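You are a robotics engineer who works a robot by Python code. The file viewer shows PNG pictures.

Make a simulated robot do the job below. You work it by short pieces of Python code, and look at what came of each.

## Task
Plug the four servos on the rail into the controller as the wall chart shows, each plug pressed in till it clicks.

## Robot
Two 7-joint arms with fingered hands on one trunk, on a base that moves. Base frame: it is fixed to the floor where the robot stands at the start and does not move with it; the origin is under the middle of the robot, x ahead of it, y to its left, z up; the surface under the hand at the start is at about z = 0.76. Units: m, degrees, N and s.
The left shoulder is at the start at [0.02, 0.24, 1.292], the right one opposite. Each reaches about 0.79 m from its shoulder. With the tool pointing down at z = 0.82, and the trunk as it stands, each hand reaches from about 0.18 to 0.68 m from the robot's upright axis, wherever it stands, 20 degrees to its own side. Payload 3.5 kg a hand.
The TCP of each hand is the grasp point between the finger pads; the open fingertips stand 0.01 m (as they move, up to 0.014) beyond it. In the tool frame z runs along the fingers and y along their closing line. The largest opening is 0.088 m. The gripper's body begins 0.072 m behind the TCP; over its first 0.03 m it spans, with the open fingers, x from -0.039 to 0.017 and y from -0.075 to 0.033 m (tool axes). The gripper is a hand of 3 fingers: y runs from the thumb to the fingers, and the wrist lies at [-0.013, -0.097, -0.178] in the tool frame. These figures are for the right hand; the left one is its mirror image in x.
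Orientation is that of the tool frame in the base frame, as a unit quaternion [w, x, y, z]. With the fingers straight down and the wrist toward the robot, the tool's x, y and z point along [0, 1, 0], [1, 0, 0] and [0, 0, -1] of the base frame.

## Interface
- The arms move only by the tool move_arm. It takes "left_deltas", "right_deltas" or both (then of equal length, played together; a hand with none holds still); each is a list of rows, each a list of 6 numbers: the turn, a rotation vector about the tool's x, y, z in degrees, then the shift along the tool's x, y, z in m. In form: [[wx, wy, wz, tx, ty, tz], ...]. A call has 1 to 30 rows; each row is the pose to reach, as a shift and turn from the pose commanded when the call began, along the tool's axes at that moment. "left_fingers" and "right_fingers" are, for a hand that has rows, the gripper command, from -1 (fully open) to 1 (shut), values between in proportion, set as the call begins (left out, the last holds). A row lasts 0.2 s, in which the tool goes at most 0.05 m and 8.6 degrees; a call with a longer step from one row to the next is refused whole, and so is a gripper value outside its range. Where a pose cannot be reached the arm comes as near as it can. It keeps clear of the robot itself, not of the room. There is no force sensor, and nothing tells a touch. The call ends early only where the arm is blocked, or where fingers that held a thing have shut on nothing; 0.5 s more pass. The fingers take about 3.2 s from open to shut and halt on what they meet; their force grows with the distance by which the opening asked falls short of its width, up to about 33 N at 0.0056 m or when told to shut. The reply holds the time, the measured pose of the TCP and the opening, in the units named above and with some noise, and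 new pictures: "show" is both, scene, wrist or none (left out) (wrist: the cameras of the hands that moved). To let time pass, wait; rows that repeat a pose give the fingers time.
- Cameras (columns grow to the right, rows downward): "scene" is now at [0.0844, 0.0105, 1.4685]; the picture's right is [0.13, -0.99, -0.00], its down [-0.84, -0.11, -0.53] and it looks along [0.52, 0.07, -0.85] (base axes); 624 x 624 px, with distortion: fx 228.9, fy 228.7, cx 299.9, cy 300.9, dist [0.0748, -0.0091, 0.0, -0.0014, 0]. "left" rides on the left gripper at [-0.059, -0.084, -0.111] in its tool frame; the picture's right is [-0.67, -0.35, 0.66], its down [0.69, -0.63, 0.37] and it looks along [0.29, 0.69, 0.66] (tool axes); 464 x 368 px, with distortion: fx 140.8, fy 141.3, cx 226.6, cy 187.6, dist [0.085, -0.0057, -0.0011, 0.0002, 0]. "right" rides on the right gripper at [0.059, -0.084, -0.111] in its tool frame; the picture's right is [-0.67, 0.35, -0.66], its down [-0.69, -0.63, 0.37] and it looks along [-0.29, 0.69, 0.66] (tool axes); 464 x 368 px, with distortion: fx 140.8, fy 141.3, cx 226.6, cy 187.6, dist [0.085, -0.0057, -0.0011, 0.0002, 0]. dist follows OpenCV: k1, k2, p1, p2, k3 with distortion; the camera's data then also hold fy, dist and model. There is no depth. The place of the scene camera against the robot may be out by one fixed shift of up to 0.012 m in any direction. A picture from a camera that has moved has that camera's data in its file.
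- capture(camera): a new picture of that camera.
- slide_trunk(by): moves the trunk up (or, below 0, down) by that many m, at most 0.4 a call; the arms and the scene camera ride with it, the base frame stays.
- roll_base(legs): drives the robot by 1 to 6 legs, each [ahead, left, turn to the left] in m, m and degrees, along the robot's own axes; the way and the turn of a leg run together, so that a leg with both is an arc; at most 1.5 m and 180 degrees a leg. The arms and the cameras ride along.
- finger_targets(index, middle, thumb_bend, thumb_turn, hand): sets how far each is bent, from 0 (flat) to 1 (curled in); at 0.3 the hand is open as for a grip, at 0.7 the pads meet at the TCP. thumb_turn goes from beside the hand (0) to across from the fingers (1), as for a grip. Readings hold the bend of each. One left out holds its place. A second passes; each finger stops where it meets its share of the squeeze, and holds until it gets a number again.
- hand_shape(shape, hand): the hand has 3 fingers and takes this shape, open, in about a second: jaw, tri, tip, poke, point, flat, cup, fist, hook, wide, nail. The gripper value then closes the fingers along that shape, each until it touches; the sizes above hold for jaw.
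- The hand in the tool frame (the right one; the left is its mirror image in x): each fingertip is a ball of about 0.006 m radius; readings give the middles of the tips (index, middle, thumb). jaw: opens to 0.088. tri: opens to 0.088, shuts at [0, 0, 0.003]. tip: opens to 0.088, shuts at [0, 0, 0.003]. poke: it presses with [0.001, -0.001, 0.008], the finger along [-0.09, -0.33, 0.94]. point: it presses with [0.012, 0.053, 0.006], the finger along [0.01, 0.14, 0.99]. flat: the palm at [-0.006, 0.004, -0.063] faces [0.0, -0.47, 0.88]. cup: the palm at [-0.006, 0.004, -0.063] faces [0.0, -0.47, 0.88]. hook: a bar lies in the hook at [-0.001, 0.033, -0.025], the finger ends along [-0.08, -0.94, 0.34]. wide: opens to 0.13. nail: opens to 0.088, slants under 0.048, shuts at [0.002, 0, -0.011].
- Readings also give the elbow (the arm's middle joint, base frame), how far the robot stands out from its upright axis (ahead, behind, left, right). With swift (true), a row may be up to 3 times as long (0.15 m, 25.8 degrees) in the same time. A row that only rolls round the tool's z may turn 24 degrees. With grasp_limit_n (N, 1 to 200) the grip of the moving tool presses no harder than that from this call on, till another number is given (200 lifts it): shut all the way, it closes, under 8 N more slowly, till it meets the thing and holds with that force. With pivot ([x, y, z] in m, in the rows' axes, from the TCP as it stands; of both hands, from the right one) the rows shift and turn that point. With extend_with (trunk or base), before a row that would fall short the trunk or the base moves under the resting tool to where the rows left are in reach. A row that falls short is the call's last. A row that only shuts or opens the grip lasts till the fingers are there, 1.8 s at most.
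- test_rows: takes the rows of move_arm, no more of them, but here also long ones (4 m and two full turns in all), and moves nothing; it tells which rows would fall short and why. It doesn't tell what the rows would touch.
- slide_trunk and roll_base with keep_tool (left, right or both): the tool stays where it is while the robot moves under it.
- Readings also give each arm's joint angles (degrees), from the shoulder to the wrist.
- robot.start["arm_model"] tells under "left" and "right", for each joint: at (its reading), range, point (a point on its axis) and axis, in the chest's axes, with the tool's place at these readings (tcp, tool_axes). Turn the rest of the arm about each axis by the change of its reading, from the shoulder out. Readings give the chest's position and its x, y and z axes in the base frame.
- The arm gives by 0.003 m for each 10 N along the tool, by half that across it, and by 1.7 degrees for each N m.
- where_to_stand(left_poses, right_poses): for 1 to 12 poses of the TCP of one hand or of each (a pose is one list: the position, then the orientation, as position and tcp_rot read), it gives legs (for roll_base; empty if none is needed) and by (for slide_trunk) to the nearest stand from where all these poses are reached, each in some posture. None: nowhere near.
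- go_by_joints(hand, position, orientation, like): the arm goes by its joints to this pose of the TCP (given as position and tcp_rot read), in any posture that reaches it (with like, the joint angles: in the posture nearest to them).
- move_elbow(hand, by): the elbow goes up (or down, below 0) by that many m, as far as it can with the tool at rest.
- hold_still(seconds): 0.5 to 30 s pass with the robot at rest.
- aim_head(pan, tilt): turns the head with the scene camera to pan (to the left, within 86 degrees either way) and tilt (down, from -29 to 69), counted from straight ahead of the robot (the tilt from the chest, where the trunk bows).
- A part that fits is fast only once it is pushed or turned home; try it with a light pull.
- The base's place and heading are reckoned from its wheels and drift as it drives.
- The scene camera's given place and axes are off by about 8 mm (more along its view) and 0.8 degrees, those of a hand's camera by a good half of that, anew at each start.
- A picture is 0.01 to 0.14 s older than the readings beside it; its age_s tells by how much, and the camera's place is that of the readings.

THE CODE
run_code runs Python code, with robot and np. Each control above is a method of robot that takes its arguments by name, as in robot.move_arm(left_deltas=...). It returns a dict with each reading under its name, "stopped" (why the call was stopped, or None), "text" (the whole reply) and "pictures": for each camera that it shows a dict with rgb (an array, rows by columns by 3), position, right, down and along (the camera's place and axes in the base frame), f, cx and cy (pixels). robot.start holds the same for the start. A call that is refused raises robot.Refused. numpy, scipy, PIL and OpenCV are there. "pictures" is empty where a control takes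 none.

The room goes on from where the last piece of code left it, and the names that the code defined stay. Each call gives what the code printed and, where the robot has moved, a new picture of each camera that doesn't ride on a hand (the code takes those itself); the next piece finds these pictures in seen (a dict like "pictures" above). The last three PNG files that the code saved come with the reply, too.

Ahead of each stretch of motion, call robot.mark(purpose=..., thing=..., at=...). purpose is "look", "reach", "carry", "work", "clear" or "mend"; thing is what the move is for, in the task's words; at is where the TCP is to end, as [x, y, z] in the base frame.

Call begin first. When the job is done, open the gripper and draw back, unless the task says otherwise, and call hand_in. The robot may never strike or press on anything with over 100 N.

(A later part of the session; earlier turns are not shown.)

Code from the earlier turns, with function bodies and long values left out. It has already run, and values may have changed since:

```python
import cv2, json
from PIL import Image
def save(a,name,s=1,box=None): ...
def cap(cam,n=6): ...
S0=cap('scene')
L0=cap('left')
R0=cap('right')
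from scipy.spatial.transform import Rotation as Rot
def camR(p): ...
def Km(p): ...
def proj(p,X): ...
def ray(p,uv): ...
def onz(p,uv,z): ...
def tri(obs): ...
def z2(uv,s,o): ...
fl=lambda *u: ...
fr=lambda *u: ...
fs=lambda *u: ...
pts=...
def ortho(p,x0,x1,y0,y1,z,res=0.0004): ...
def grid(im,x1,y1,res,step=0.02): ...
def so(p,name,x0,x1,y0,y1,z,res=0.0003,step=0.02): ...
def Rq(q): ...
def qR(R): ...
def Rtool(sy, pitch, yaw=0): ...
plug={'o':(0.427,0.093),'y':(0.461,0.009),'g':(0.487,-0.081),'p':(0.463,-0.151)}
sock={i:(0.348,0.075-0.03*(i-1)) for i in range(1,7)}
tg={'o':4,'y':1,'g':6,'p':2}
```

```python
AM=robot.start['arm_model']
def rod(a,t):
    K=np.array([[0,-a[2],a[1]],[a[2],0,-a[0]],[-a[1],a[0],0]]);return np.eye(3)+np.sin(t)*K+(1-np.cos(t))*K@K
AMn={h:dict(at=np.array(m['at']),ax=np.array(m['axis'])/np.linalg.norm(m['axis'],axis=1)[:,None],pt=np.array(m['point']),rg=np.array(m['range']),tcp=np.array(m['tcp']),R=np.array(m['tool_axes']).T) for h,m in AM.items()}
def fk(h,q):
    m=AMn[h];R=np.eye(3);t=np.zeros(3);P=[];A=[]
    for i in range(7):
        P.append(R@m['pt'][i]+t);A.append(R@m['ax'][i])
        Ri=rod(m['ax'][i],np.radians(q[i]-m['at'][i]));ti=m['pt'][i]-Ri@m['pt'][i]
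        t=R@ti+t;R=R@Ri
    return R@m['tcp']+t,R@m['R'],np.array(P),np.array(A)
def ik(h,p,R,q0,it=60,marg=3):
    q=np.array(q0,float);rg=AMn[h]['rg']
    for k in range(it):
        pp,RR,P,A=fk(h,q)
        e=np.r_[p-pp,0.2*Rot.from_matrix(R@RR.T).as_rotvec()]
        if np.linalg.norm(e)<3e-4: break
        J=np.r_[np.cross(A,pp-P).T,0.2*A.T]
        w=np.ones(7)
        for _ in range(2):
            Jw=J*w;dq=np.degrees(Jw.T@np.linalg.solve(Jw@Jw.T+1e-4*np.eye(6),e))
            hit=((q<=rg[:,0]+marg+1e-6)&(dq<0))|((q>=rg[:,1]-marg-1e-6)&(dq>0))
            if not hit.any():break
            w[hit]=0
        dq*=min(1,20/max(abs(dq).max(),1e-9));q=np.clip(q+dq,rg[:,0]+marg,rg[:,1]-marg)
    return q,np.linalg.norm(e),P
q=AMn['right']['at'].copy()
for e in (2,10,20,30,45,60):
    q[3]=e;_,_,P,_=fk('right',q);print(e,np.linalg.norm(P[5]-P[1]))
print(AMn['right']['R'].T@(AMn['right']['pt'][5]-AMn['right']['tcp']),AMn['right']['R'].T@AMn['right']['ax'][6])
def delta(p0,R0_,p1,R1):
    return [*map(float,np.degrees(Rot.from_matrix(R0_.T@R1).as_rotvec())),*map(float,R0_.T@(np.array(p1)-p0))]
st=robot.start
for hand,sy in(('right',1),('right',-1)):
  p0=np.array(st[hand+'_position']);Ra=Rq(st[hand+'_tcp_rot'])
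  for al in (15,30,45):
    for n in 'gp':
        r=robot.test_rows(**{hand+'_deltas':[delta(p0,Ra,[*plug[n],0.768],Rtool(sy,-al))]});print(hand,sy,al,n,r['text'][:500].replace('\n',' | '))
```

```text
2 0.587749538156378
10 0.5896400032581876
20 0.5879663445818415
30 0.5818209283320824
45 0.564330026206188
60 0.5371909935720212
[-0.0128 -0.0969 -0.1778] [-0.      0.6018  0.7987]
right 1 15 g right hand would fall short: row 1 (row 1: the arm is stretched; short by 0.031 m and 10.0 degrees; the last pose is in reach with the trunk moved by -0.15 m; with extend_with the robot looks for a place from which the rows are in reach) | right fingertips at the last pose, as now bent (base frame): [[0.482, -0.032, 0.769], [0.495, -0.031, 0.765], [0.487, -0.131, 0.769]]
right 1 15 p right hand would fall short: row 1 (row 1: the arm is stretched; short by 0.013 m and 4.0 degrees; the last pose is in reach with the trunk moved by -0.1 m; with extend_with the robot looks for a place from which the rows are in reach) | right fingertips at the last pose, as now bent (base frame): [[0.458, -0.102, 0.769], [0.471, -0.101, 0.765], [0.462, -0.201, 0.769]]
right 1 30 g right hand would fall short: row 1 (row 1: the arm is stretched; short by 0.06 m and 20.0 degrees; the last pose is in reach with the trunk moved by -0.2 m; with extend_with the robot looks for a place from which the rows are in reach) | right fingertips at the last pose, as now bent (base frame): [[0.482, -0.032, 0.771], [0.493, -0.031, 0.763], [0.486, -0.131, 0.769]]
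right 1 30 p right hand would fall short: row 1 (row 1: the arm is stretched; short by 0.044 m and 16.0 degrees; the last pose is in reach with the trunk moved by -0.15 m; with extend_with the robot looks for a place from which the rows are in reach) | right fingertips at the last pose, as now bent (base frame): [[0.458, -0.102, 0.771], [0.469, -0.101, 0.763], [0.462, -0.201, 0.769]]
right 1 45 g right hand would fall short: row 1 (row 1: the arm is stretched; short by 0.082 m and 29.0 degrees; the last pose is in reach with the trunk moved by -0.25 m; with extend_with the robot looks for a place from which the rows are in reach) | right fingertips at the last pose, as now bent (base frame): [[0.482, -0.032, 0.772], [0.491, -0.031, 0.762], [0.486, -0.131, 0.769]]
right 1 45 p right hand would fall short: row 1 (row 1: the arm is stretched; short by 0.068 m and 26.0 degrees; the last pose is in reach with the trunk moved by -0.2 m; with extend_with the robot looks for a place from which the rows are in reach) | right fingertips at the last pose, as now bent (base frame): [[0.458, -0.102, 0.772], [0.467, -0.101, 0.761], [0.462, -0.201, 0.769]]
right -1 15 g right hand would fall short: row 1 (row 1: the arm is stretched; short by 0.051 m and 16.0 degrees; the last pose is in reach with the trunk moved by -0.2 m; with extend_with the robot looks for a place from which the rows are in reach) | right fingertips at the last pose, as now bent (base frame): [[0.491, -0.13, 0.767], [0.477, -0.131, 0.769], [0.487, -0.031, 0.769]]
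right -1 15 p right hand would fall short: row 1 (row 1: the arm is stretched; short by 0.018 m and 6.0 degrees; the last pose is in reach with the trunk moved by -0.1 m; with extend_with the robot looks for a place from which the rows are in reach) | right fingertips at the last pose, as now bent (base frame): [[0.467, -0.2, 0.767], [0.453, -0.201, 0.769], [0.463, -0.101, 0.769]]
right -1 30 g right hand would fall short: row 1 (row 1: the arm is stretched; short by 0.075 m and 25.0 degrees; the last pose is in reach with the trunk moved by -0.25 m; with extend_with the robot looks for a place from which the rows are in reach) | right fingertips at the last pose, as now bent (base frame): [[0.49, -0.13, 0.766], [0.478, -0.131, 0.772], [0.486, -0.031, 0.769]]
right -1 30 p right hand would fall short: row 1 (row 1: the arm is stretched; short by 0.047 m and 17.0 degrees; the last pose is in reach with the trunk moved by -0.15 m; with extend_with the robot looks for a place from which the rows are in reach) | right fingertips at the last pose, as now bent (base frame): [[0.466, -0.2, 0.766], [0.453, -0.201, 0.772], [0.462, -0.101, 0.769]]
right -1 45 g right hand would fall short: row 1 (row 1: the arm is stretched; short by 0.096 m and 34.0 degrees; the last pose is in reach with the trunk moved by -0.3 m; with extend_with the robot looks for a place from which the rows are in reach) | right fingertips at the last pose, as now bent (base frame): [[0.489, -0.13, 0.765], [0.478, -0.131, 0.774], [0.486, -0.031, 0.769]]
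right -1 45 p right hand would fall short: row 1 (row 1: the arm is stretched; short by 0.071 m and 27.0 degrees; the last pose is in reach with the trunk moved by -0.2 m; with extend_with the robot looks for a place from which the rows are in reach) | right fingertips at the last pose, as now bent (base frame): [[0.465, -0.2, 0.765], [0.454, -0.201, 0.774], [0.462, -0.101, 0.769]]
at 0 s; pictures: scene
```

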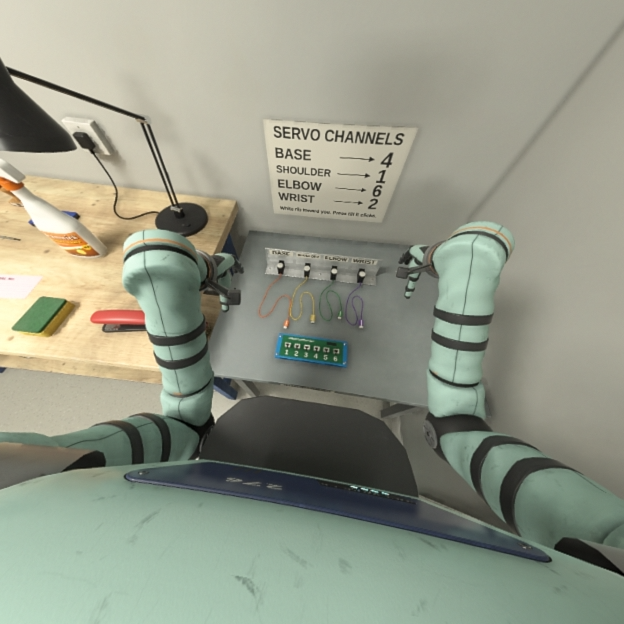

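```python
import time,re
def tpath(hand,sy,al,n,h,h2=None,bx=0,by=0,th=0):
    if h2 is None:h2=h
    p0=np.array(st[hand+'_position']);Ra=Rq(st[hand+'_tcp_rot'])
    Z=Rot.from_euler('z',-th,degrees=True).as_matrix()
    T=lambda p,R:(Z@(np.array(p)-[bx,by,0]),Z@R)
    W=[T([*plug[n],0.81+h],Rtool(sy,-al)),T([*plug[n],0.77+h],Rtool(sy,-al)),T([*plug[n],0.81+h],Rtool(sy,-al)),T([*sock[tg[n]],0.83+h2],Rtool(sy,90-al)),T([*sock[tg[n]],0.79+h2],Rtool(sy,90-al))]
    r=robot.test_rows(**{hand+'_deltas':[delta(p0,Ra,*w) for w in W]})
    return r['text'].split('\n')[0].replace('; with extend_with the robot looks for a place from which the rows are in reach','').replace(' hand would fall short','')
t=time.time()
for hand,sy,names in(('right',1,'gp'),('right',-1,'gp'),('left',-1,'oy'),('left',1,'oy')):
  for al in (30,45):
    for n in names:
      for h in (0.2,0.3):
        print(hand,sy,al,n,h,tpath(hand,sy,al,n,h)[:420])
print(time.time()-t)
```

```text
right 1 30 g 0.2 every row is in reach
right 1 30 g 0.3 right: row 4, 5 (row 4: joint 4 at its end (1 is at the shoulder); short by 0.024 m and 15.0 degrees; the last pose is in reach with the trunk moved by 0.05 m)
right 1 30 p 0.2 every row is in reach
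right 1 30 p 0.3 every row is in reach
right 1 45 g 0.2 right: row 1, 2, 3 (row 1: the arm is stretched; short by 0.009 m and 7.0 degrees; another posture of the arm reaches the last pose)
right 1 45 g 0.3 right: row 2, 4, 5 (row 2: the arm is stretched; short by 0.019 m and 1.0 degrees; the last pose is in reach with the trunk moved by 0.05 m)
right 1 45 p 0.2 right: row 2 (row 2: the arm is stretched; short by 0.026 m and 0.0 degrees; another posture of the arm reaches the last pose)
right 1 45 p 0.3 right: row 1, 2, 3 (row 1: joint 5 at its end (1 is at the shoulder); short by 0.005 m and 5.0 degrees; another posture of the arm reaches the last pose)
right -1 30 g 0.2 right: row 1, 2, 3, 4, 5 (row 1: joint 5 at its end (1 is at the shoulder); short by 0.004 m and 3.0 degrees; another posture of the arm reaches the last pose)
right -1 30 g 0.3 right: row 1, 2, 3, 4, 5 (row 1: joint 5, 7 at its end (1 is at the shoulder); short by 0.017 m and 11.0 degrees; another posture of the arm reaches the last pose)
right -1 30 p 0.2 right: row 4, 5 (row 4: the arm would meet the robot's body; short by 0.158 m and 68.0 degrees; no clear posture reaches the last pose from here; it does with the base 0.0 m ahead and 0.2 to the left; it does with the tool turned by [11.0, -21.0, 18.0] degrees about the base axes)
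right -1 30 p 0.3 right: row 1, 2, 3, 4, 5 (row 1: joint 5, 7 at its end (1 is at the shoulder); short by 0.007 m and 6.0 degrees; the last pose is in reach with the trunk moved by -0.2 m)
right -1 45 g 0.2 right: row 1, 2, 3, 4, 5 (row 1: the arm is stretched; short by 0.02 m and 16.0 degrees; another posture of the arm reaches the last pose)
right -1 45 g 0.3 right: row 1, 2, 3, 4, 5 (row 1: joint 5 at its end (1 is at the shoulder); short by 0.031 m and 21.0 degrees; the last pose is in reach with the trunk moved by -0.1 m)
right -1 45 p 0.2 right: row 1, 2, 3, 4, 5 (row 1: joint 5, 7 at its end (1 is at the shoulder); short by 0.004 m and 9.0 degrees; the last pose is in reach with the trunk moved by -0.25 m)
right -1 45 p 0.3 right: row 1, 2, 3, 4, 5 (row 1: joint 5 at its end (1 is at the shoulder); short by 0.017 m and 17.0 degrees; the last pose is in reach with the trunk moved by -0.05 m)
left -1 30 o 0.2 every row is in reach
left -1 30 o 0.3 every row is in reach
left -1 30 y 0.2 every row is in reach
left -1 30 y 0.3 left: row 4, 5 (row 4: joint 4 at its end (1 is at the shoulder); short by 0.022 m and 15.0 degrees; the last pose is in reach with the trunk moved by 0.05 m)
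left -1 45 o 0.2 every row is in reach
left -1 45 o 0.3 every row is in reach
left -1 45 y 0.2 left: row 1, 2, 3 (row 1: the arm is stretched; short by 0.006 m and 2.0 degrees; another posture of the arm reaches the last pose)
left -1 45 y 0.3 left: row 4, 5 (row 4: joint 4 at its end (1 is at the shoulder); short by 0.009 m and 6.0 degrees; the last pose is in reach with the trunk moved by 0.05 m)
left 1 30 o 0.2 left: row 1, 3, 4, 5 (row 1: joint 5, 7 at its end (1 is at the shoulder); short by 0.004 m and 3.0 degrees; no clear posture reaches the last pose from here; it does with the base -0.141 m ahead and -0.141 to the left; it does with the tool turned by [-5.0, -11.0, -9.0] degrees about the base axes)
left 1 30 o 0.3 left: row 1, 2, 3, 4, 5 (row 1: joint 5, 7 at its end (1 is at the shoulder); short by 0.016 m and 11.0 degrees; the last pose is in reach with the trunk moved by -0.2 m)
left 1 30 y 0.2 left: row 1, 2, 3, 4, 5 (row 1: the arm would meet the robot's body; short by 0.019 m and 9.0 degrees; another posture of the arm reaches the last pose)
left 1 30 y 0.3 left: row 1, 2, 3, 4, 5 (row 1: joint 5, 7 at its end (1 is at the shoulder); short by 0.038 m and 17.0 degrees; another posture of the arm reaches the last pose)
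left 1 45 o 0.2 left: row 1, 2, 3, 4, 5 (row 1: joint 5, 7 at its end (1 is at the shoulder); short by 0.017 m and 13.0 degrees; the last pose is in reach with the trunk moved by -0.1 m)
left 1 45 o 0.3 left: row 1, 2, 3, 4, 5 (row 1: joint 5 at its end (1 is at the shoulder); short by 0.029 m and 21.0 degrees; another posture of the arm reaches the last pose)
left 1 45 y 0.2 left: row 1, 2, 3, 4, 5 (row 1: joint 5, 7 at its end (1 is at the shoulder); short by 0.037 m and 17.0 degrees; another posture of the arm reaches the last pose)
left 1 45 y 0.3 left: row 1, 2, 3, 4, 5 (row 1: joint 5, 7 at its end (1 is at the shoulder); short by 0.058 m and 26.0 degrees; the last pose is in reach with the trunk moved by -0.1 m)
14.215217113494873
at 0 s; pictures: scene
```

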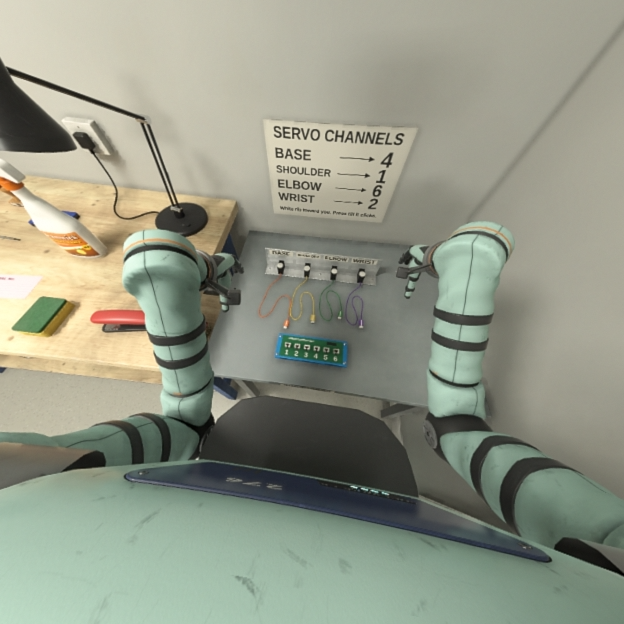

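```python
for hand,sy,names in(('right',1,'gp'),('left',-1,'oy')):
  for al in (30,35,38):
    for n in names:
      for h in (0.19,0.22,0.25):
        print(hand,sy,al,n,h,tpath(hand,sy,al,n,h)[:130])
rs=[robot.capture(camera='right') for i in range(8)]
print(rs[0].keys())
print(np.array([r['right_position']+r['right_tcp_rot'] for r in rs]) if 'right_position' in rs[0] else rs[0]['text'])
print(np.array([np.r_[r['pictures']['right']['position'],r['pictures']['right']['along']] for r in rs]))
so(S0,'a.png',-.1,1.0,-1.0,1.0,0.765,0.0016,0.1)
save(S0['rgb'],'b.png',2)
```

```text
right 1 30 g 0.19 every row is in reach
right 1 30 g 0.22 every row is in reach
right 1 30 g 0.25 right: row 4 (row 4: joint 4 at its end (1 is at the shoulder); short by 0.012 m and 8.0 degrees; another posture of the arm reach
right 1 30 p 0.19 every row is in reach
right 1 30 p 0.22 every row is in reach
right 1 30 p 0.25 every row is in reach
right 1 35 g 0.19 right: row 2 (row 2: the arm is stretched; short by 0.03 m and 0.0 degrees; another posture of the arm reaches the last pose)
right 1 35 g 0.22 every row is in reach
right 1 35 g 0.25 right: row 4 (row 4: joint 4 at its end (1 is at the shoulder); short by 0.01 m and 6.0 degrees; another posture of the arm reache
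right 1 35 p 0.19 every row is in reach
right 1 35 p 0.22 every row is in reach
right 1 35 p 0.25 every row is in reach
right 1 38 g 0.19 right: row 1, 2, 3 (row 1: the arm is stretched; short by 0.003 m and 2.0 degrees; another posture of the arm reaches the last pos
right 1 38 g 0.22 right: row 2 (row 2: the arm is stretched; short by 0.03 m and 0.0 degrees; another posture of the arm reaches the last pose)
right 1 38 g 0.25 right: row 4 (row 4: the arm would meet the robot's body; short by 0.008 m and 5.0 degrees; another posture of the arm reaches the
right 1 38 p 0.19 every row is in reach
right 1 38 p 0.22 every row is in reach
right 1 38 p 0.25 every row is in reach
left -1 30 o 0.19 every row is in reach
left -1 30 o 0.22 every row is in reach
left -1 30 o 0.25 every row is in reach
left -1 30 y 0.19 every row is in reach
left -1 30 y 0.22 every row is in reach
left -1 30 y 0.25 left: row 4 (row 4: joint 4 at its end (1 is at the shoulder); short by 0.011 m and 8.0 degrees; another posture of the arm reache
left -1 35 o 0.19 every row is in reach
left -1 35 o 0.22 every row is in reach
left -1 35 o 0.25 every row is in reach
left -1 35 y 0.19 every row is in reach
left -1 35 y 0.22 every row is in reach
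left -1 35 y 0.25 left: row 4 (row 4: joint 4 at its end (1 is at the shoulder); short by 0.009 m and 6.0 degrees; another posture of the arm reache
left -1 38 o 0.19 every row is in reach
left -1 38 o 0.22 every row is in reach
left -1 38 o 0.25 every row is in reach
left -1 38 y 0.19 left: row 2 (row 2: the arm is stretched; short by 0.019 m and 0.0 degrees; another posture of the arm reaches the last pose)
left -1 38 y 0.22 every row is in reach
left -1 38 y 0.25 left: row 4 (row 4: the arm would meet the robot's body; short by 0.006 m and 4.0 degrees; another posture of the arm reaches the 
dict_keys(['stopped', 'text', 'taken', 'pictures'])
taken
[[ 0.3766 -0.1304  1.1364  0.6945 -0.2853 -0.6604]
 [ 0.3766 -0.1304  1.1364  0.6945 -0.2853 -0.6604]
 [ 0.3766 -0.1304  1.1364  0.6945 -0.2853 -0.6604]
 [ 0.3766 -0.1304  1.1364  0.6945 -0.2853 -0.6604]
 [ 0.3766 -0.1304  1.1364  0.6945 -0.2853 -0.6604]
 [ 0.3766 -0.1304  1.1364  0.6945 -0.2853 -0.6604]
 [ 0.3766 -0.1304  1.1364  0.6945 -0.2853 -0.6604]
 [ 0.3766 -0.1304  1.1364  0.6945 -0.2853 -0.6604]]
at 0 s; pictures: scene, a.png, b.png
```

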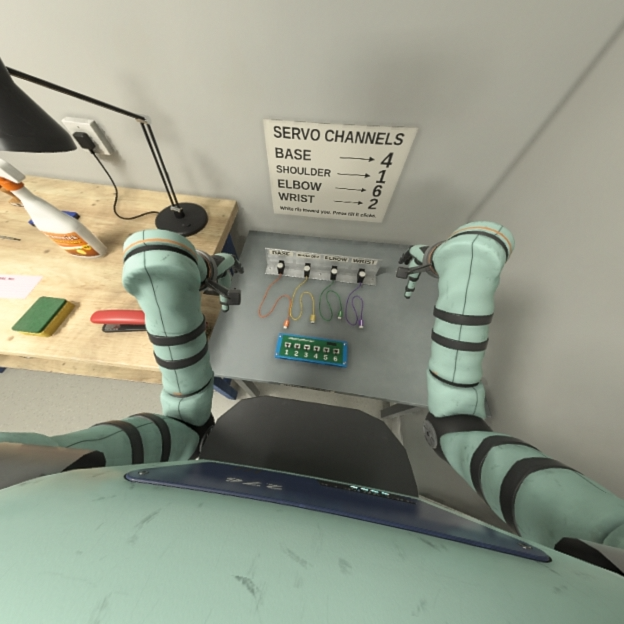

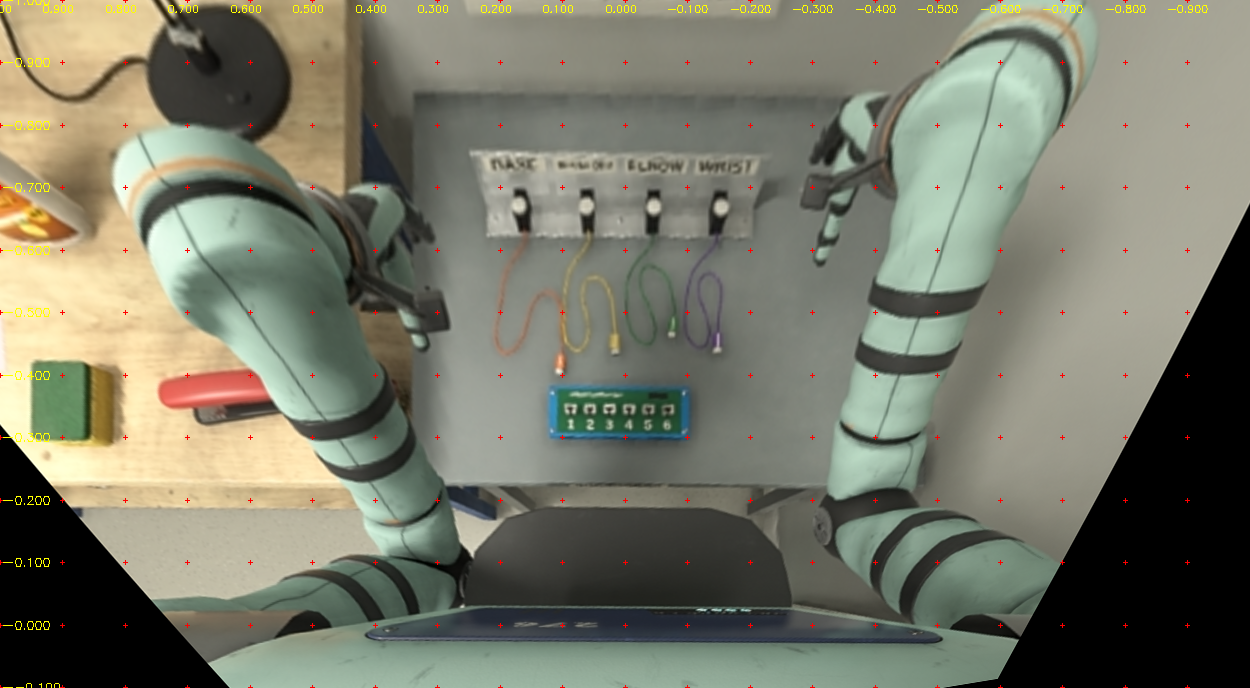

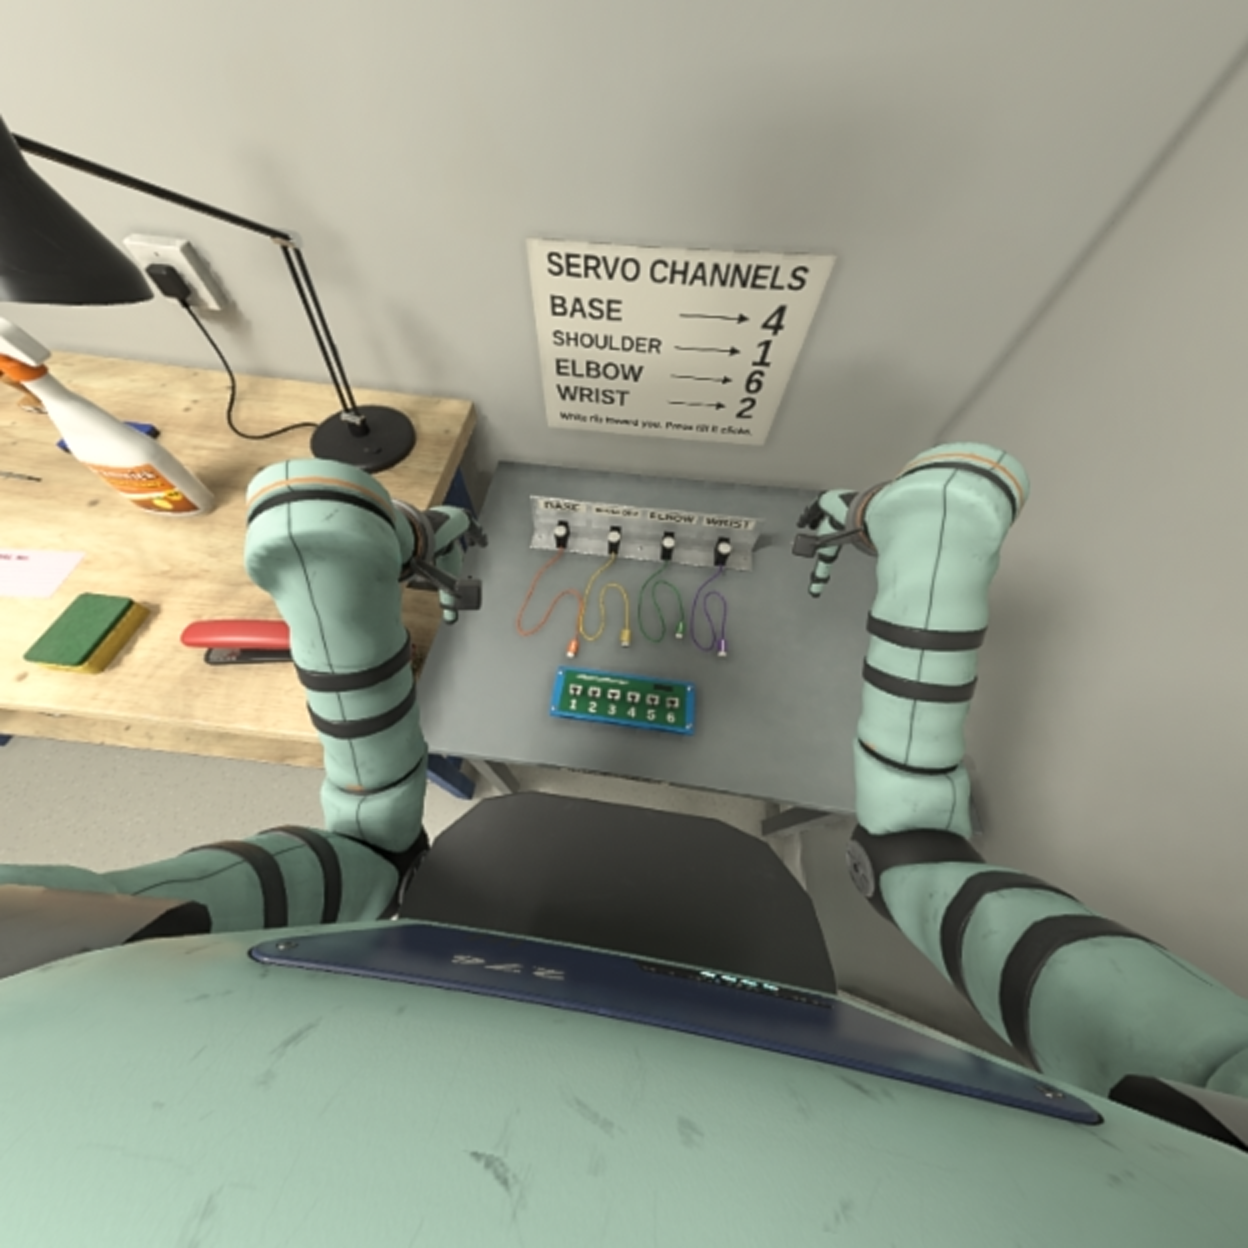

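```python
from scipy.spatial.transform import Slerp
state=dict(robot.start)
def upd(r,show=True):
    state.update({k:v for k,v in r.items() if k not in('pictures',)})
    if r.get('stopped'): print('STOPPED',r['stopped'])
    return r
def pose(h): return np.array(state[h+'_position']),Rq(state[h+'_tcp_rot'])
def rep(h):
    print(h,*[f"{k}={state[h+'_'+k]}" for k in('position','tcp_rot','finger_gap','bend','fingertips','joint angles','elbow')],'chest',state['chest position'],'t',state['clock'])
def mkrows(p0,R0_,wps,n=None,vs=0.03,vr=6.5):
    P=[np.array(p0)]+[np.array(w[0],float) for w in wps];Rs=[R0_]+[w[1] for w in wps]
    c=[0]
    for i in range(1,len(P)):
        c.append(c[-1]+max(np.linalg.norm(P[i]-P[i-1])/vs,np.degrees(Rot.from_matrix(Rs[i-1].T@Rs[i]).magnitude())/vr,1e-3))
    if n is None: n=max(2,int(np.ceil(c[-1]))+1)
    v=np.ones(n); 
    if n>2: v[0]=v[-1]=.5
    s=np.minimum(np.cumsum(v)/v.sum()*c[-1],c[-1]);sl=Slerp(c,Rot.from_matrix(Rs));P=np.array(P)
    return [delta(P[0],R0_,[np.interp(x,c,P[:,k]) for k in range(3)],sl(x).as_matrix()) for x in s]
views=[]
def look(cam,name,n=6):
    q=cap(cam,n);q['cam']=cam;q['name']=name
    if cam!='scene': q['tp'],q['tR']=pose(cam);q['tips']=np.array(state[cam+'_fingertips'])
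    V[name]=q;return q
V={}
for q,c,nm in((L0,'left','L0'),(R0,'right','R0')):
    q['cam']=c;q['name']=nm;q['tp'],q['tR']=pose(c);q['tips']=np.array(state[c+'_fingertips']);V[nm]=q
gv=lambda w:float(1-2*w/0.088)
rr=mkrows(*pose('right'),[([0.475,-0.081,1.055],Rtool(1,-33,-7))],n=17)
ll=mkrows(*pose('left'),[([0.427,0.100,1.06],Rtool(-1,-35,-7))],n=17)
print(robot.test_rows(left_deltas=ll,right_deltas=rr)['text'])
robot.mark(purpose='reach',thing='plugs of the elbow and base servos',at=[0.487,-0.081,0.77])
upd(robot.hand_shape(shape='tip',hand='right'));upd(robot.hand_shape(shape='tip',hand='left'))
rep('right')
r=upd(robot.move_arm(left_deltas=ll,right_deltas=rr,left_fingers=gv(0.03),right_fingers=gv(0.03)))
print(r['text'])
L1=look('left','L1');R1=look('right','R1')
save(L1['rgb'],'l.png',2.5);save(R1['rgb'],'r.png',2.5)
```

```text
every row is in reach
left fingertips at the last pose, as now bent (base frame): [[0.416, 0.052, 1.063], [0.427, 0.049, 1.055], [0.433, 0.149, 1.062]]
right fingertips at the last pose, as now bent (base frame): [[0.475, -0.032, 1.058], [0.486, -0.032, 1.05], [0.467, -0.13, 1.056]]
right position=[0.4603, -0.1894, 1.0255] tcp_rot=[-0.001, 0.707, 0.708, -0.001] finger_gap=0.0884 bend=[0.31, 0.93, 0.3, 0.97] fingertips=[[-0.0001, 0.0489, 0.0019], [-0.0074, -0.0028, -0.0389], [0.0002, -0.0497, 0.0006]] joint angles=[21.0, 1.6, -1.7, 118.2, 41.8, -124.8, 50.9] elbow=[0.1514, -0.2412, 1.0184] chest [-0.0212, -0.0, 1.2905] t 1.8
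clock: 6.5
left_position: [0.4278, 0.0997, 1.0628]
left_tcp_rot: [-0.021, 0.952, -0.059, -0.301]
left_finger_gap: 0.0292
left_shape: tip
left_bend: [0.56, 0.93, 0.57, 1.0]
left_fingertips: [[-0.0001, 0.0217, 0.0033], [0.008, -0.0026, -0.0397], [0.0, -0.0223, 0.0033]]
left_joint angles: [55.2, 23.7, -28.5, 64.9, 151.5, -142.7, 16.3]
left_elbow: [0.2907, 0.3037, 1.1549]
right_position: [0.4752, -0.0796, 1.0563]
right_tcp_rot: [-0.28, 0.06, 0.958, 0.02]
right_finger_gap: 0.0308
right_shape: tip
right_bend: [0.56, 0.93, 0.55, 1.0]
right_fingertips: [[-0.0003, 0.0209, 0.0026], [-0.0082, -0.0024, -0.04], [-0.0005, -0.0221, 0.0018]]
right_joint angles: [55.0, 13.5, -9.0, 57.5, 129.1, -141.9, 17.1]
right_elbow: [0.2922, -0.2581, 1.1429]
left joints allow a turn about the tool's z of: [10.0, -170.0]
right joints allow a turn about the tool's z of: [160.0, -20.0]
trunk travel left (down, up): [-0.366, 0.089]
robot x, y, heading: [-0.0029, -0.0041, 0.2]
stands out: [0.622, 0.23, 0.379, 0.325]
chest position: [-0.0194, 0.0015, 1.2907]
chest axes: [[0.9997, 0.0, -0.0256], [0.0, 1.0, -0.0003], [0.0256, 0.0003, 0.9997]]
head pan, tilt: [7.4, 57.0]
at 6 s; pictures: scene, l.png, r.png
```

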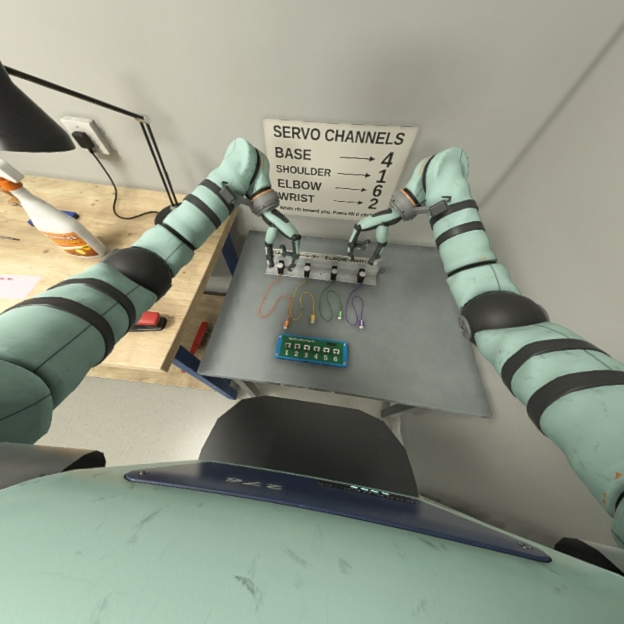

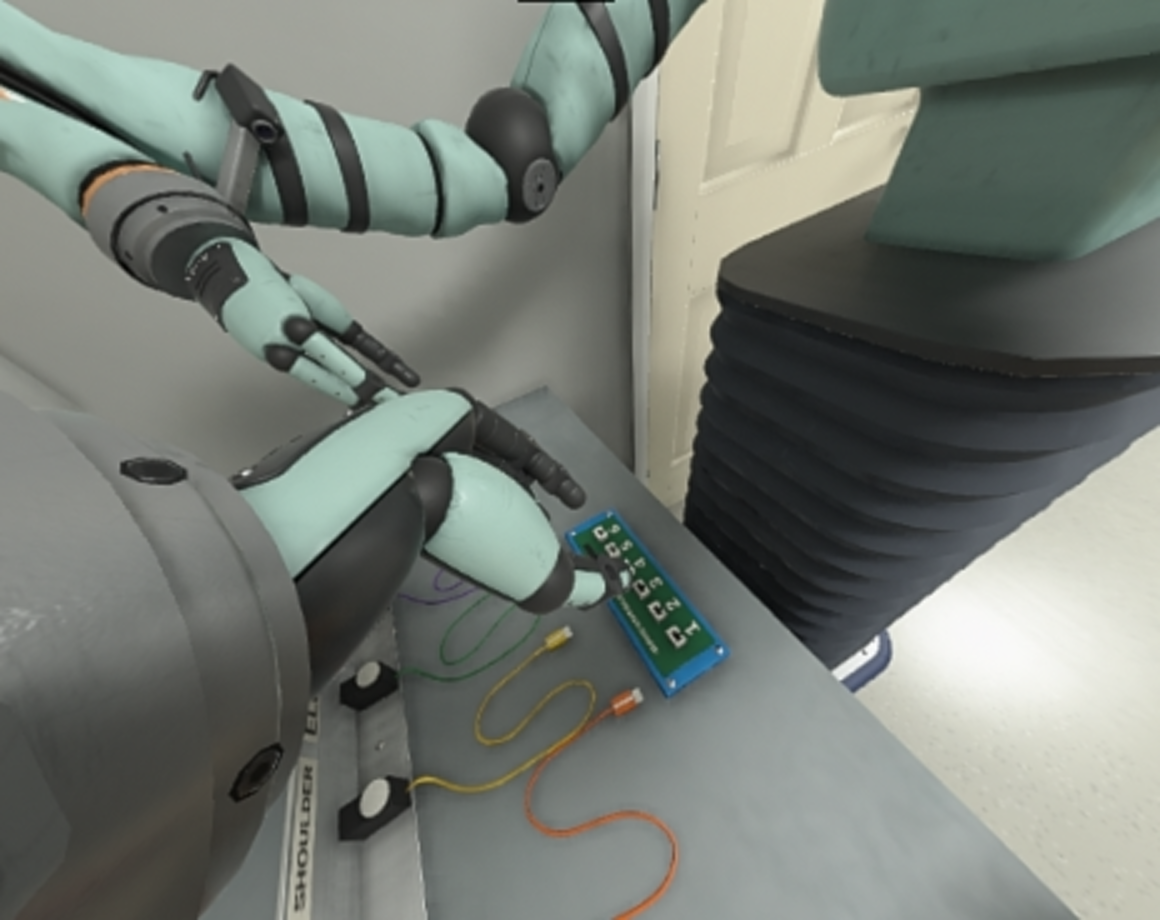

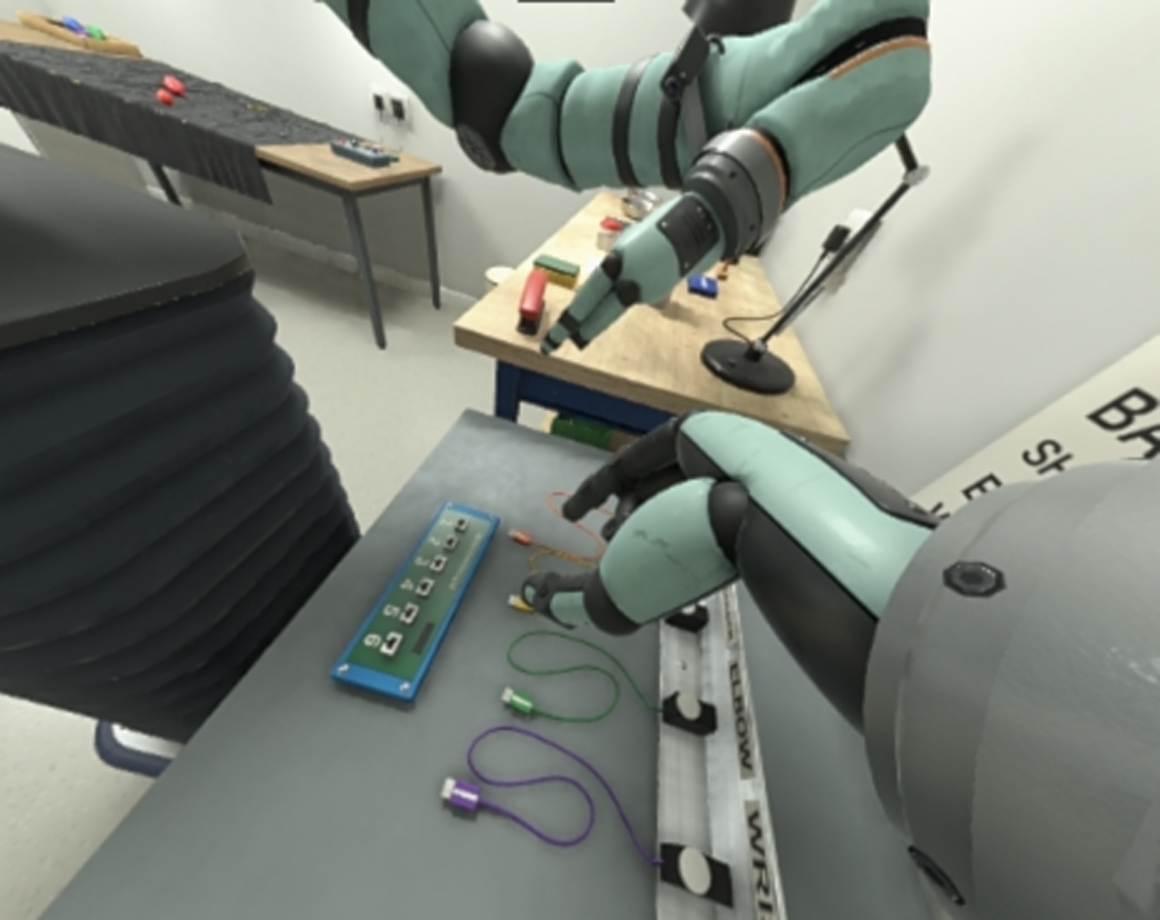

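```python
S1=look('scene','S1')
save(S1['rgb'],'a.png',4,(60,170,330,450))
print('far corner',tri([(R1,z2((850,440),2.5,(0,0))),(S1,z2((474,402),2,(0,0)))]))
print('near corner',tri([(R1,z2((455,324),2.5,(0,0))),(S1,(163,373))]))
print('table NL',tri([(R1,z2((466,409),2.5,(0,0))),(S1,(198,372)),(L0,z2((605,685),2,(0,0)))]))
print('table NR',tri([(L1,z2((546,387),2.5,(0,0))),(S1,(492,417))]))
for z in (0.95,1.0,1.05,1.1): print(z,onz(S1,(300,401),z),onz(L1,z2((900,335),2.5,(0,0)),z),onz(R1,z2((120,292),2.5,(0,0)),z))
```

```text
far corner (array([0.8553, 0.3598, 0.8988]), [array([ 0.4, -0.1]), array([0. , 0.3])])
near corner (array([0.2013, 0.3721, 0.8831]), [array([-1.8,  1. ]), array([-1.7, -2.9])])
table NL (array([0.237 , 0.341 , 0.7459]), [array([-0.4,  0.5]), array([ 2. , -0.7]), array([-2.4,  3.3])])
table NR (array([ 0.2269, -0.4892,  0.7518]), [array([0.1, 0.1]), array([ 0.2, -0.2])])
0.95 [0.1611 0.0219 0.95  ] [-0.0071 -0.0063  0.95  ] [0.0071 0.1134 0.95  ]
1.0 [0.154  0.0208 1.    ] [0.0902 0.0331 1.    ] [0.1085 0.0529 1.    ]
1.05 [0.1468 0.0198 1.05  ] [0.1874 0.0724 1.05  ] [ 0.2098 -0.0077  1.05  ]
1.1 [0.1397 0.0187 1.1   ] [0.2847 0.1118 1.1   ] [ 0.3112 -0.0683  1.1   ]
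at 6 s; pictures: a.png
```

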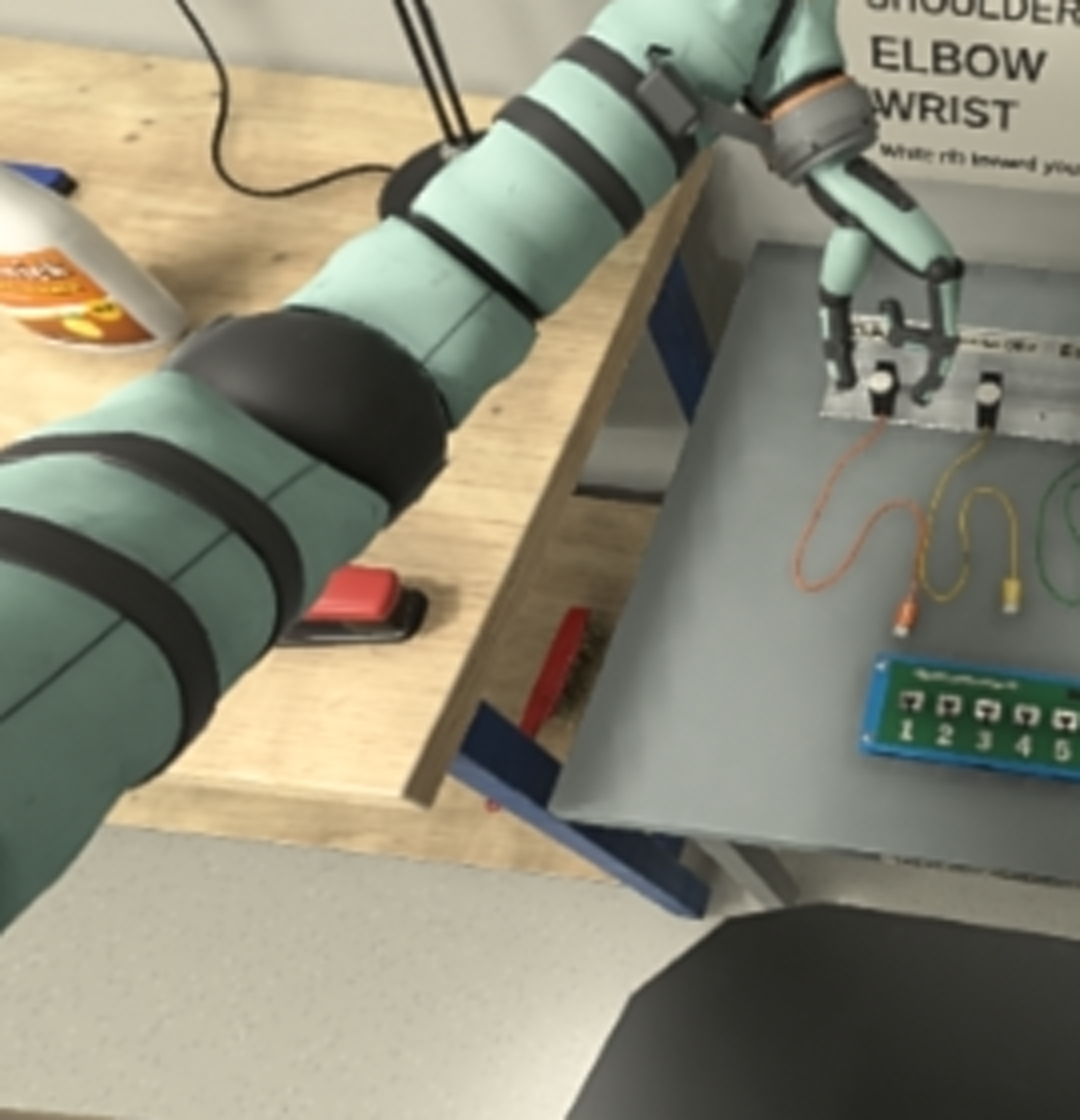

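```python
robot.mark(purpose='reach',thing='plugs of the elbow and base servos',at=[0.475,-0.08,0.836])
r=upd(robot.move_elbow(hand='left',by=-0.035));rep('left');print(state['stands out'])
if state['stands out'][2]<0.345:
    r=upd(robot.slide_trunk(by=-0.22));print(r['text'])
    L2=look('left','L2');R2=look('right','R2');S2=look('scene','S2')
    save(L2['rgb'],'l.png',2.5);save(R2['rgb'],'r.png',2.5)
```

```text
left position=[0.4278, 0.0994, 1.0631] tcp_rot=[-0.02, 0.951, -0.058, -0.302] finger_gap=0.0292 bend=[0.56, 0.93, 0.57, 1.0] fingertips=[[-0.0001, 0.0217, 0.0033], [0.008, -0.0026, -0.0397], [0.0, -0.0223, 0.0033]] joint angles=[53.5, 20.0, -21.6, 64.9, 153.0, -152.4, 24.4] elbow=[0.2882, 0.2903, 1.144] chest [-0.0193, 0.0011, 1.2906] t 7.2
[0.622, 0.23, 0.363, 0.326]
at 7 s; pictures: scene
```

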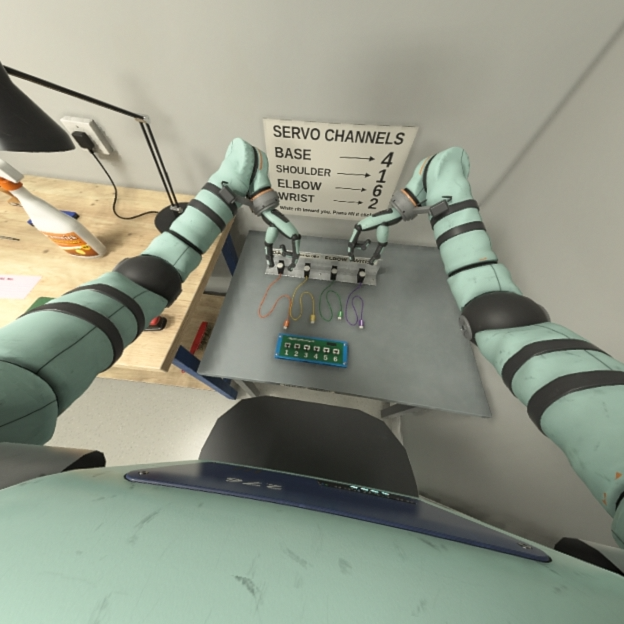

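```python
st=state
for by in (-0.04,-0.065):
 for hand,sy,names in(('right',1,'gp'),('left',-1,'oy')):
  for n in names:
    out=[]
    for al in (30,34):
      for h in (0.17,0.20,0.23):
        t=tpath(hand,sy,al,n,h,by=by)
        out.append(f"{al}/{h}:"+('ok' if t.startswith('every') else re.sub(r'\(1 is at the shoulder\)','',t.split(':',1)[1].split(';')[0])))
    print(by,hand,n,out)
```

```text
-0.04 right g ['30/0.17: row 2 (row 2: the arm is stretched', '30/0.2:ok', '30/0.23:ok', '34/0.17: row 1, 2, 3 (row 1: the arm is stretched', '34/0.2: row 2 (row 2: the arm is stretched', '34/0.23:ok']
-0.04 right p ['30/0.17:ok', '30/0.2:ok', '30/0.23:ok', '34/0.17:ok', '34/0.2:ok', '34/0.23:ok']
-0.04 left o ['30/0.17:ok', '30/0.2:ok', '30/0.23:ok', '34/0.17:ok', '34/0.2:ok', '34/0.23:ok']
-0.04 left y ['30/0.17:ok', '30/0.2:ok', '30/0.23: row 4 (row 4: joint 4 at its end ', '34/0.17:ok', '34/0.2:ok', '34/0.23: row 4 (row 4: joint 4 at its end ']
-0.065 right g ['30/0.17: row 2 (row 2: the arm is stretched', '30/0.2: row 2 (row 2: the arm is stretched', '30/0.23:ok', '34/0.17: row 1, 2, 3 (row 1: the arm is stretched', '34/0.2: row 1, 2, 3 (row 1: the arm is stretched', '34/0.23: row 2 (row 2: the arm is stretched']
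-0.065 right p ['30/0.17:ok', '30/0.2:ok', '30/0.23:ok', '34/0.17:ok', '34/0.2:ok', '34/0.23:ok']
-0.065 left o ['30/0.17:ok', '30/0.2:ok', '30/0.23:ok', '34/0.17:ok', '34/0.2:ok', '34/0.23:ok']
-0.065 left y ['30/0.17:ok', '30/0.2:ok', '30/0.23: row 4 (row 4: joint 4 at its end ', '34/0.17:ok', '34/0.2:ok', '34/0.23: row 4 (row 4: joint 4 at its end ']
at 7 s; pictures: scene
```

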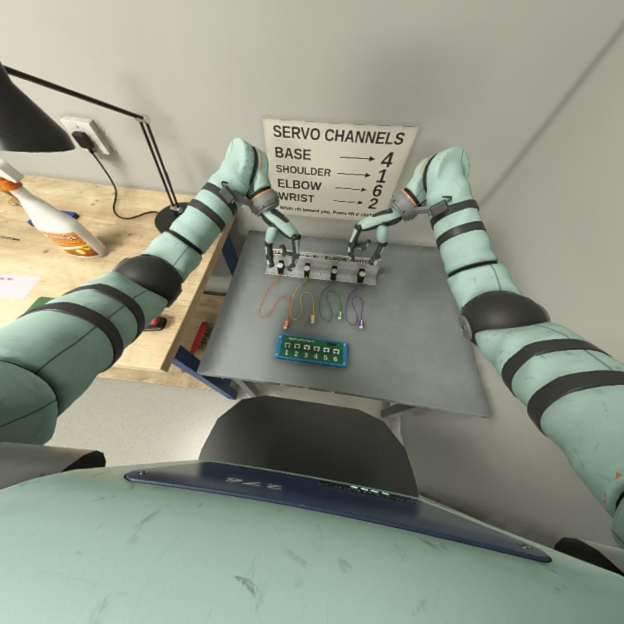

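```python
robot.mark(purpose='reach',thing='plugs of the elbow and base servos',at=[0.475,-0.08,0.85])
r=upd(robot.roll_base(legs=[[0,-0.045,0]],keep_tool='both'));rep('left');rep('right');print(state['stands out'],state['robot x, y, heading'])
if state['stands out'][2]+state['robot x, y, heading'][1]<0.35:
    r=upd(robot.slide_trunk(by=-0.205));print(r['text'])
    L2=look('left','L2');R2=look('right','R2');S2=look('scene','S2')
    save(L2['rgb'],'l.png',2.5);save(R2['rgb'],'r.png',2.5)
```

```text
left position=[0.4279, 0.0956, 1.0622] tcp_rot=[-0.021, 0.951, -0.058, -0.302] finger_gap=0.0292 bend=[0.56, 0.93, 0.57, 1.0] fingertips=[[-0.0001, 0.0217, 0.0033], [0.008, -0.0026, -0.0397], [0.0, -0.0223, 0.0033]] joint angles=[52.6, 27.0, -24.2, 66.0, 158.9, -152.9, 22.0] elbow=[0.2846, 0.2762, 1.1535] chest [-0.0185, -0.0474, 1.2916] t 8.8
right position=[0.4741, -0.0837, 1.0564] tcp_rot=[-0.282, 0.06, 0.957, 0.018] finger_gap=0.0308 bend=[0.56, 0.93, 0.55, 1.0] fingertips=[[-0.0003, 0.0209, 0.0026], [-0.0082, -0.0024, -0.04], [-0.0005, -0.0221, 0.0018]] joint angles=[57.6, 8.5, -9.3, 54.3, 122.3, -136.9, 14.8] elbow=[0.2969, -0.276, 1.1501] chest [-0.0185, -0.0474, 1.2916] t 8.8
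[0.624, 0.23, 0.398, 0.305] [-0.0003, -0.0468, -0.1]
at 9 s; pictures: scene
```

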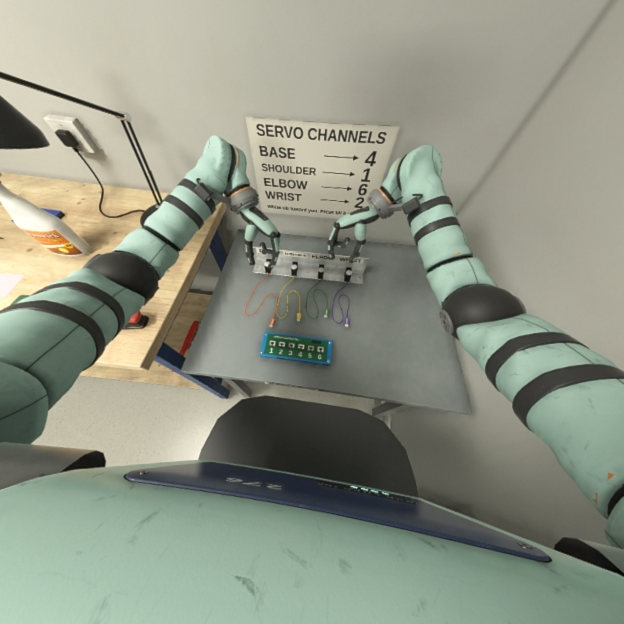

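```python
L1b=look('left','L1b');R1b=look('right','R1b');S1b=look('scene','S1b')
r=upd(robot.slide_trunk(by=-0.205));print(r['text'])
L2=look('left','L2');R2=look('right','R2');S2=look('scene','S2')
save(L2['rgb'],'l.png',2.5);save(R2['rgb'],'r.png',2.5)
```

```text
clock: 11.8
left_position: [0.4269, 0.0969, 0.858]
left_tcp_rot: [-0.021, 0.952, -0.059, -0.299]
left_finger_gap: 0.0292
left_shape: tip
left_bend: [0.56, 0.93, 0.57, 1.0]
left_fingertips: [[-0.0001, 0.0217, 0.0033], [0.008, -0.0026, -0.0397], [0.0, -0.0223, 0.0033]]
left_joint angles: [65.6, 51.8, -47.3, 90.1, 157.2, -113.4, 1.3]
left_elbow: [0.3268, 0.3603, 0.9858]
right_position: [0.4742, -0.082, 0.8535]
right_tcp_rot: [-0.281, 0.06, 0.958, 0.015]
right_finger_gap: 0.0308
right_shape: tip
right_bend: [0.56, 0.93, 0.55, 1.0]
right_fingertips: [[-0.0003, 0.0209, 0.0026], [-0.0082, -0.0024, -0.04], [-0.0005, -0.0221, 0.0018]]
right_joint angles: [65.9, 33.0, -37.8, 81.7, 135.4, -106.4, 13.2]
right_elbow: [0.3505, -0.3739, 0.9444]
trunk travel left (down, up): [-0.16, 0.294]
robot x, y, heading: [-0.0003, -0.0466, -0.1]
stands out: [0.623, 0.232, 0.485, 0.406]
chest position: [0.042, -0.0469, 1.0803]
chest axes: [[0.9734, -0.0011, -0.2289], [0.001, 1.0, -0.0005], [0.2289, 0.0003, 0.9734]]
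head pan, tilt: [7.4, 57.0]
at 12 s; pictures: scene, l.png, r.png
```

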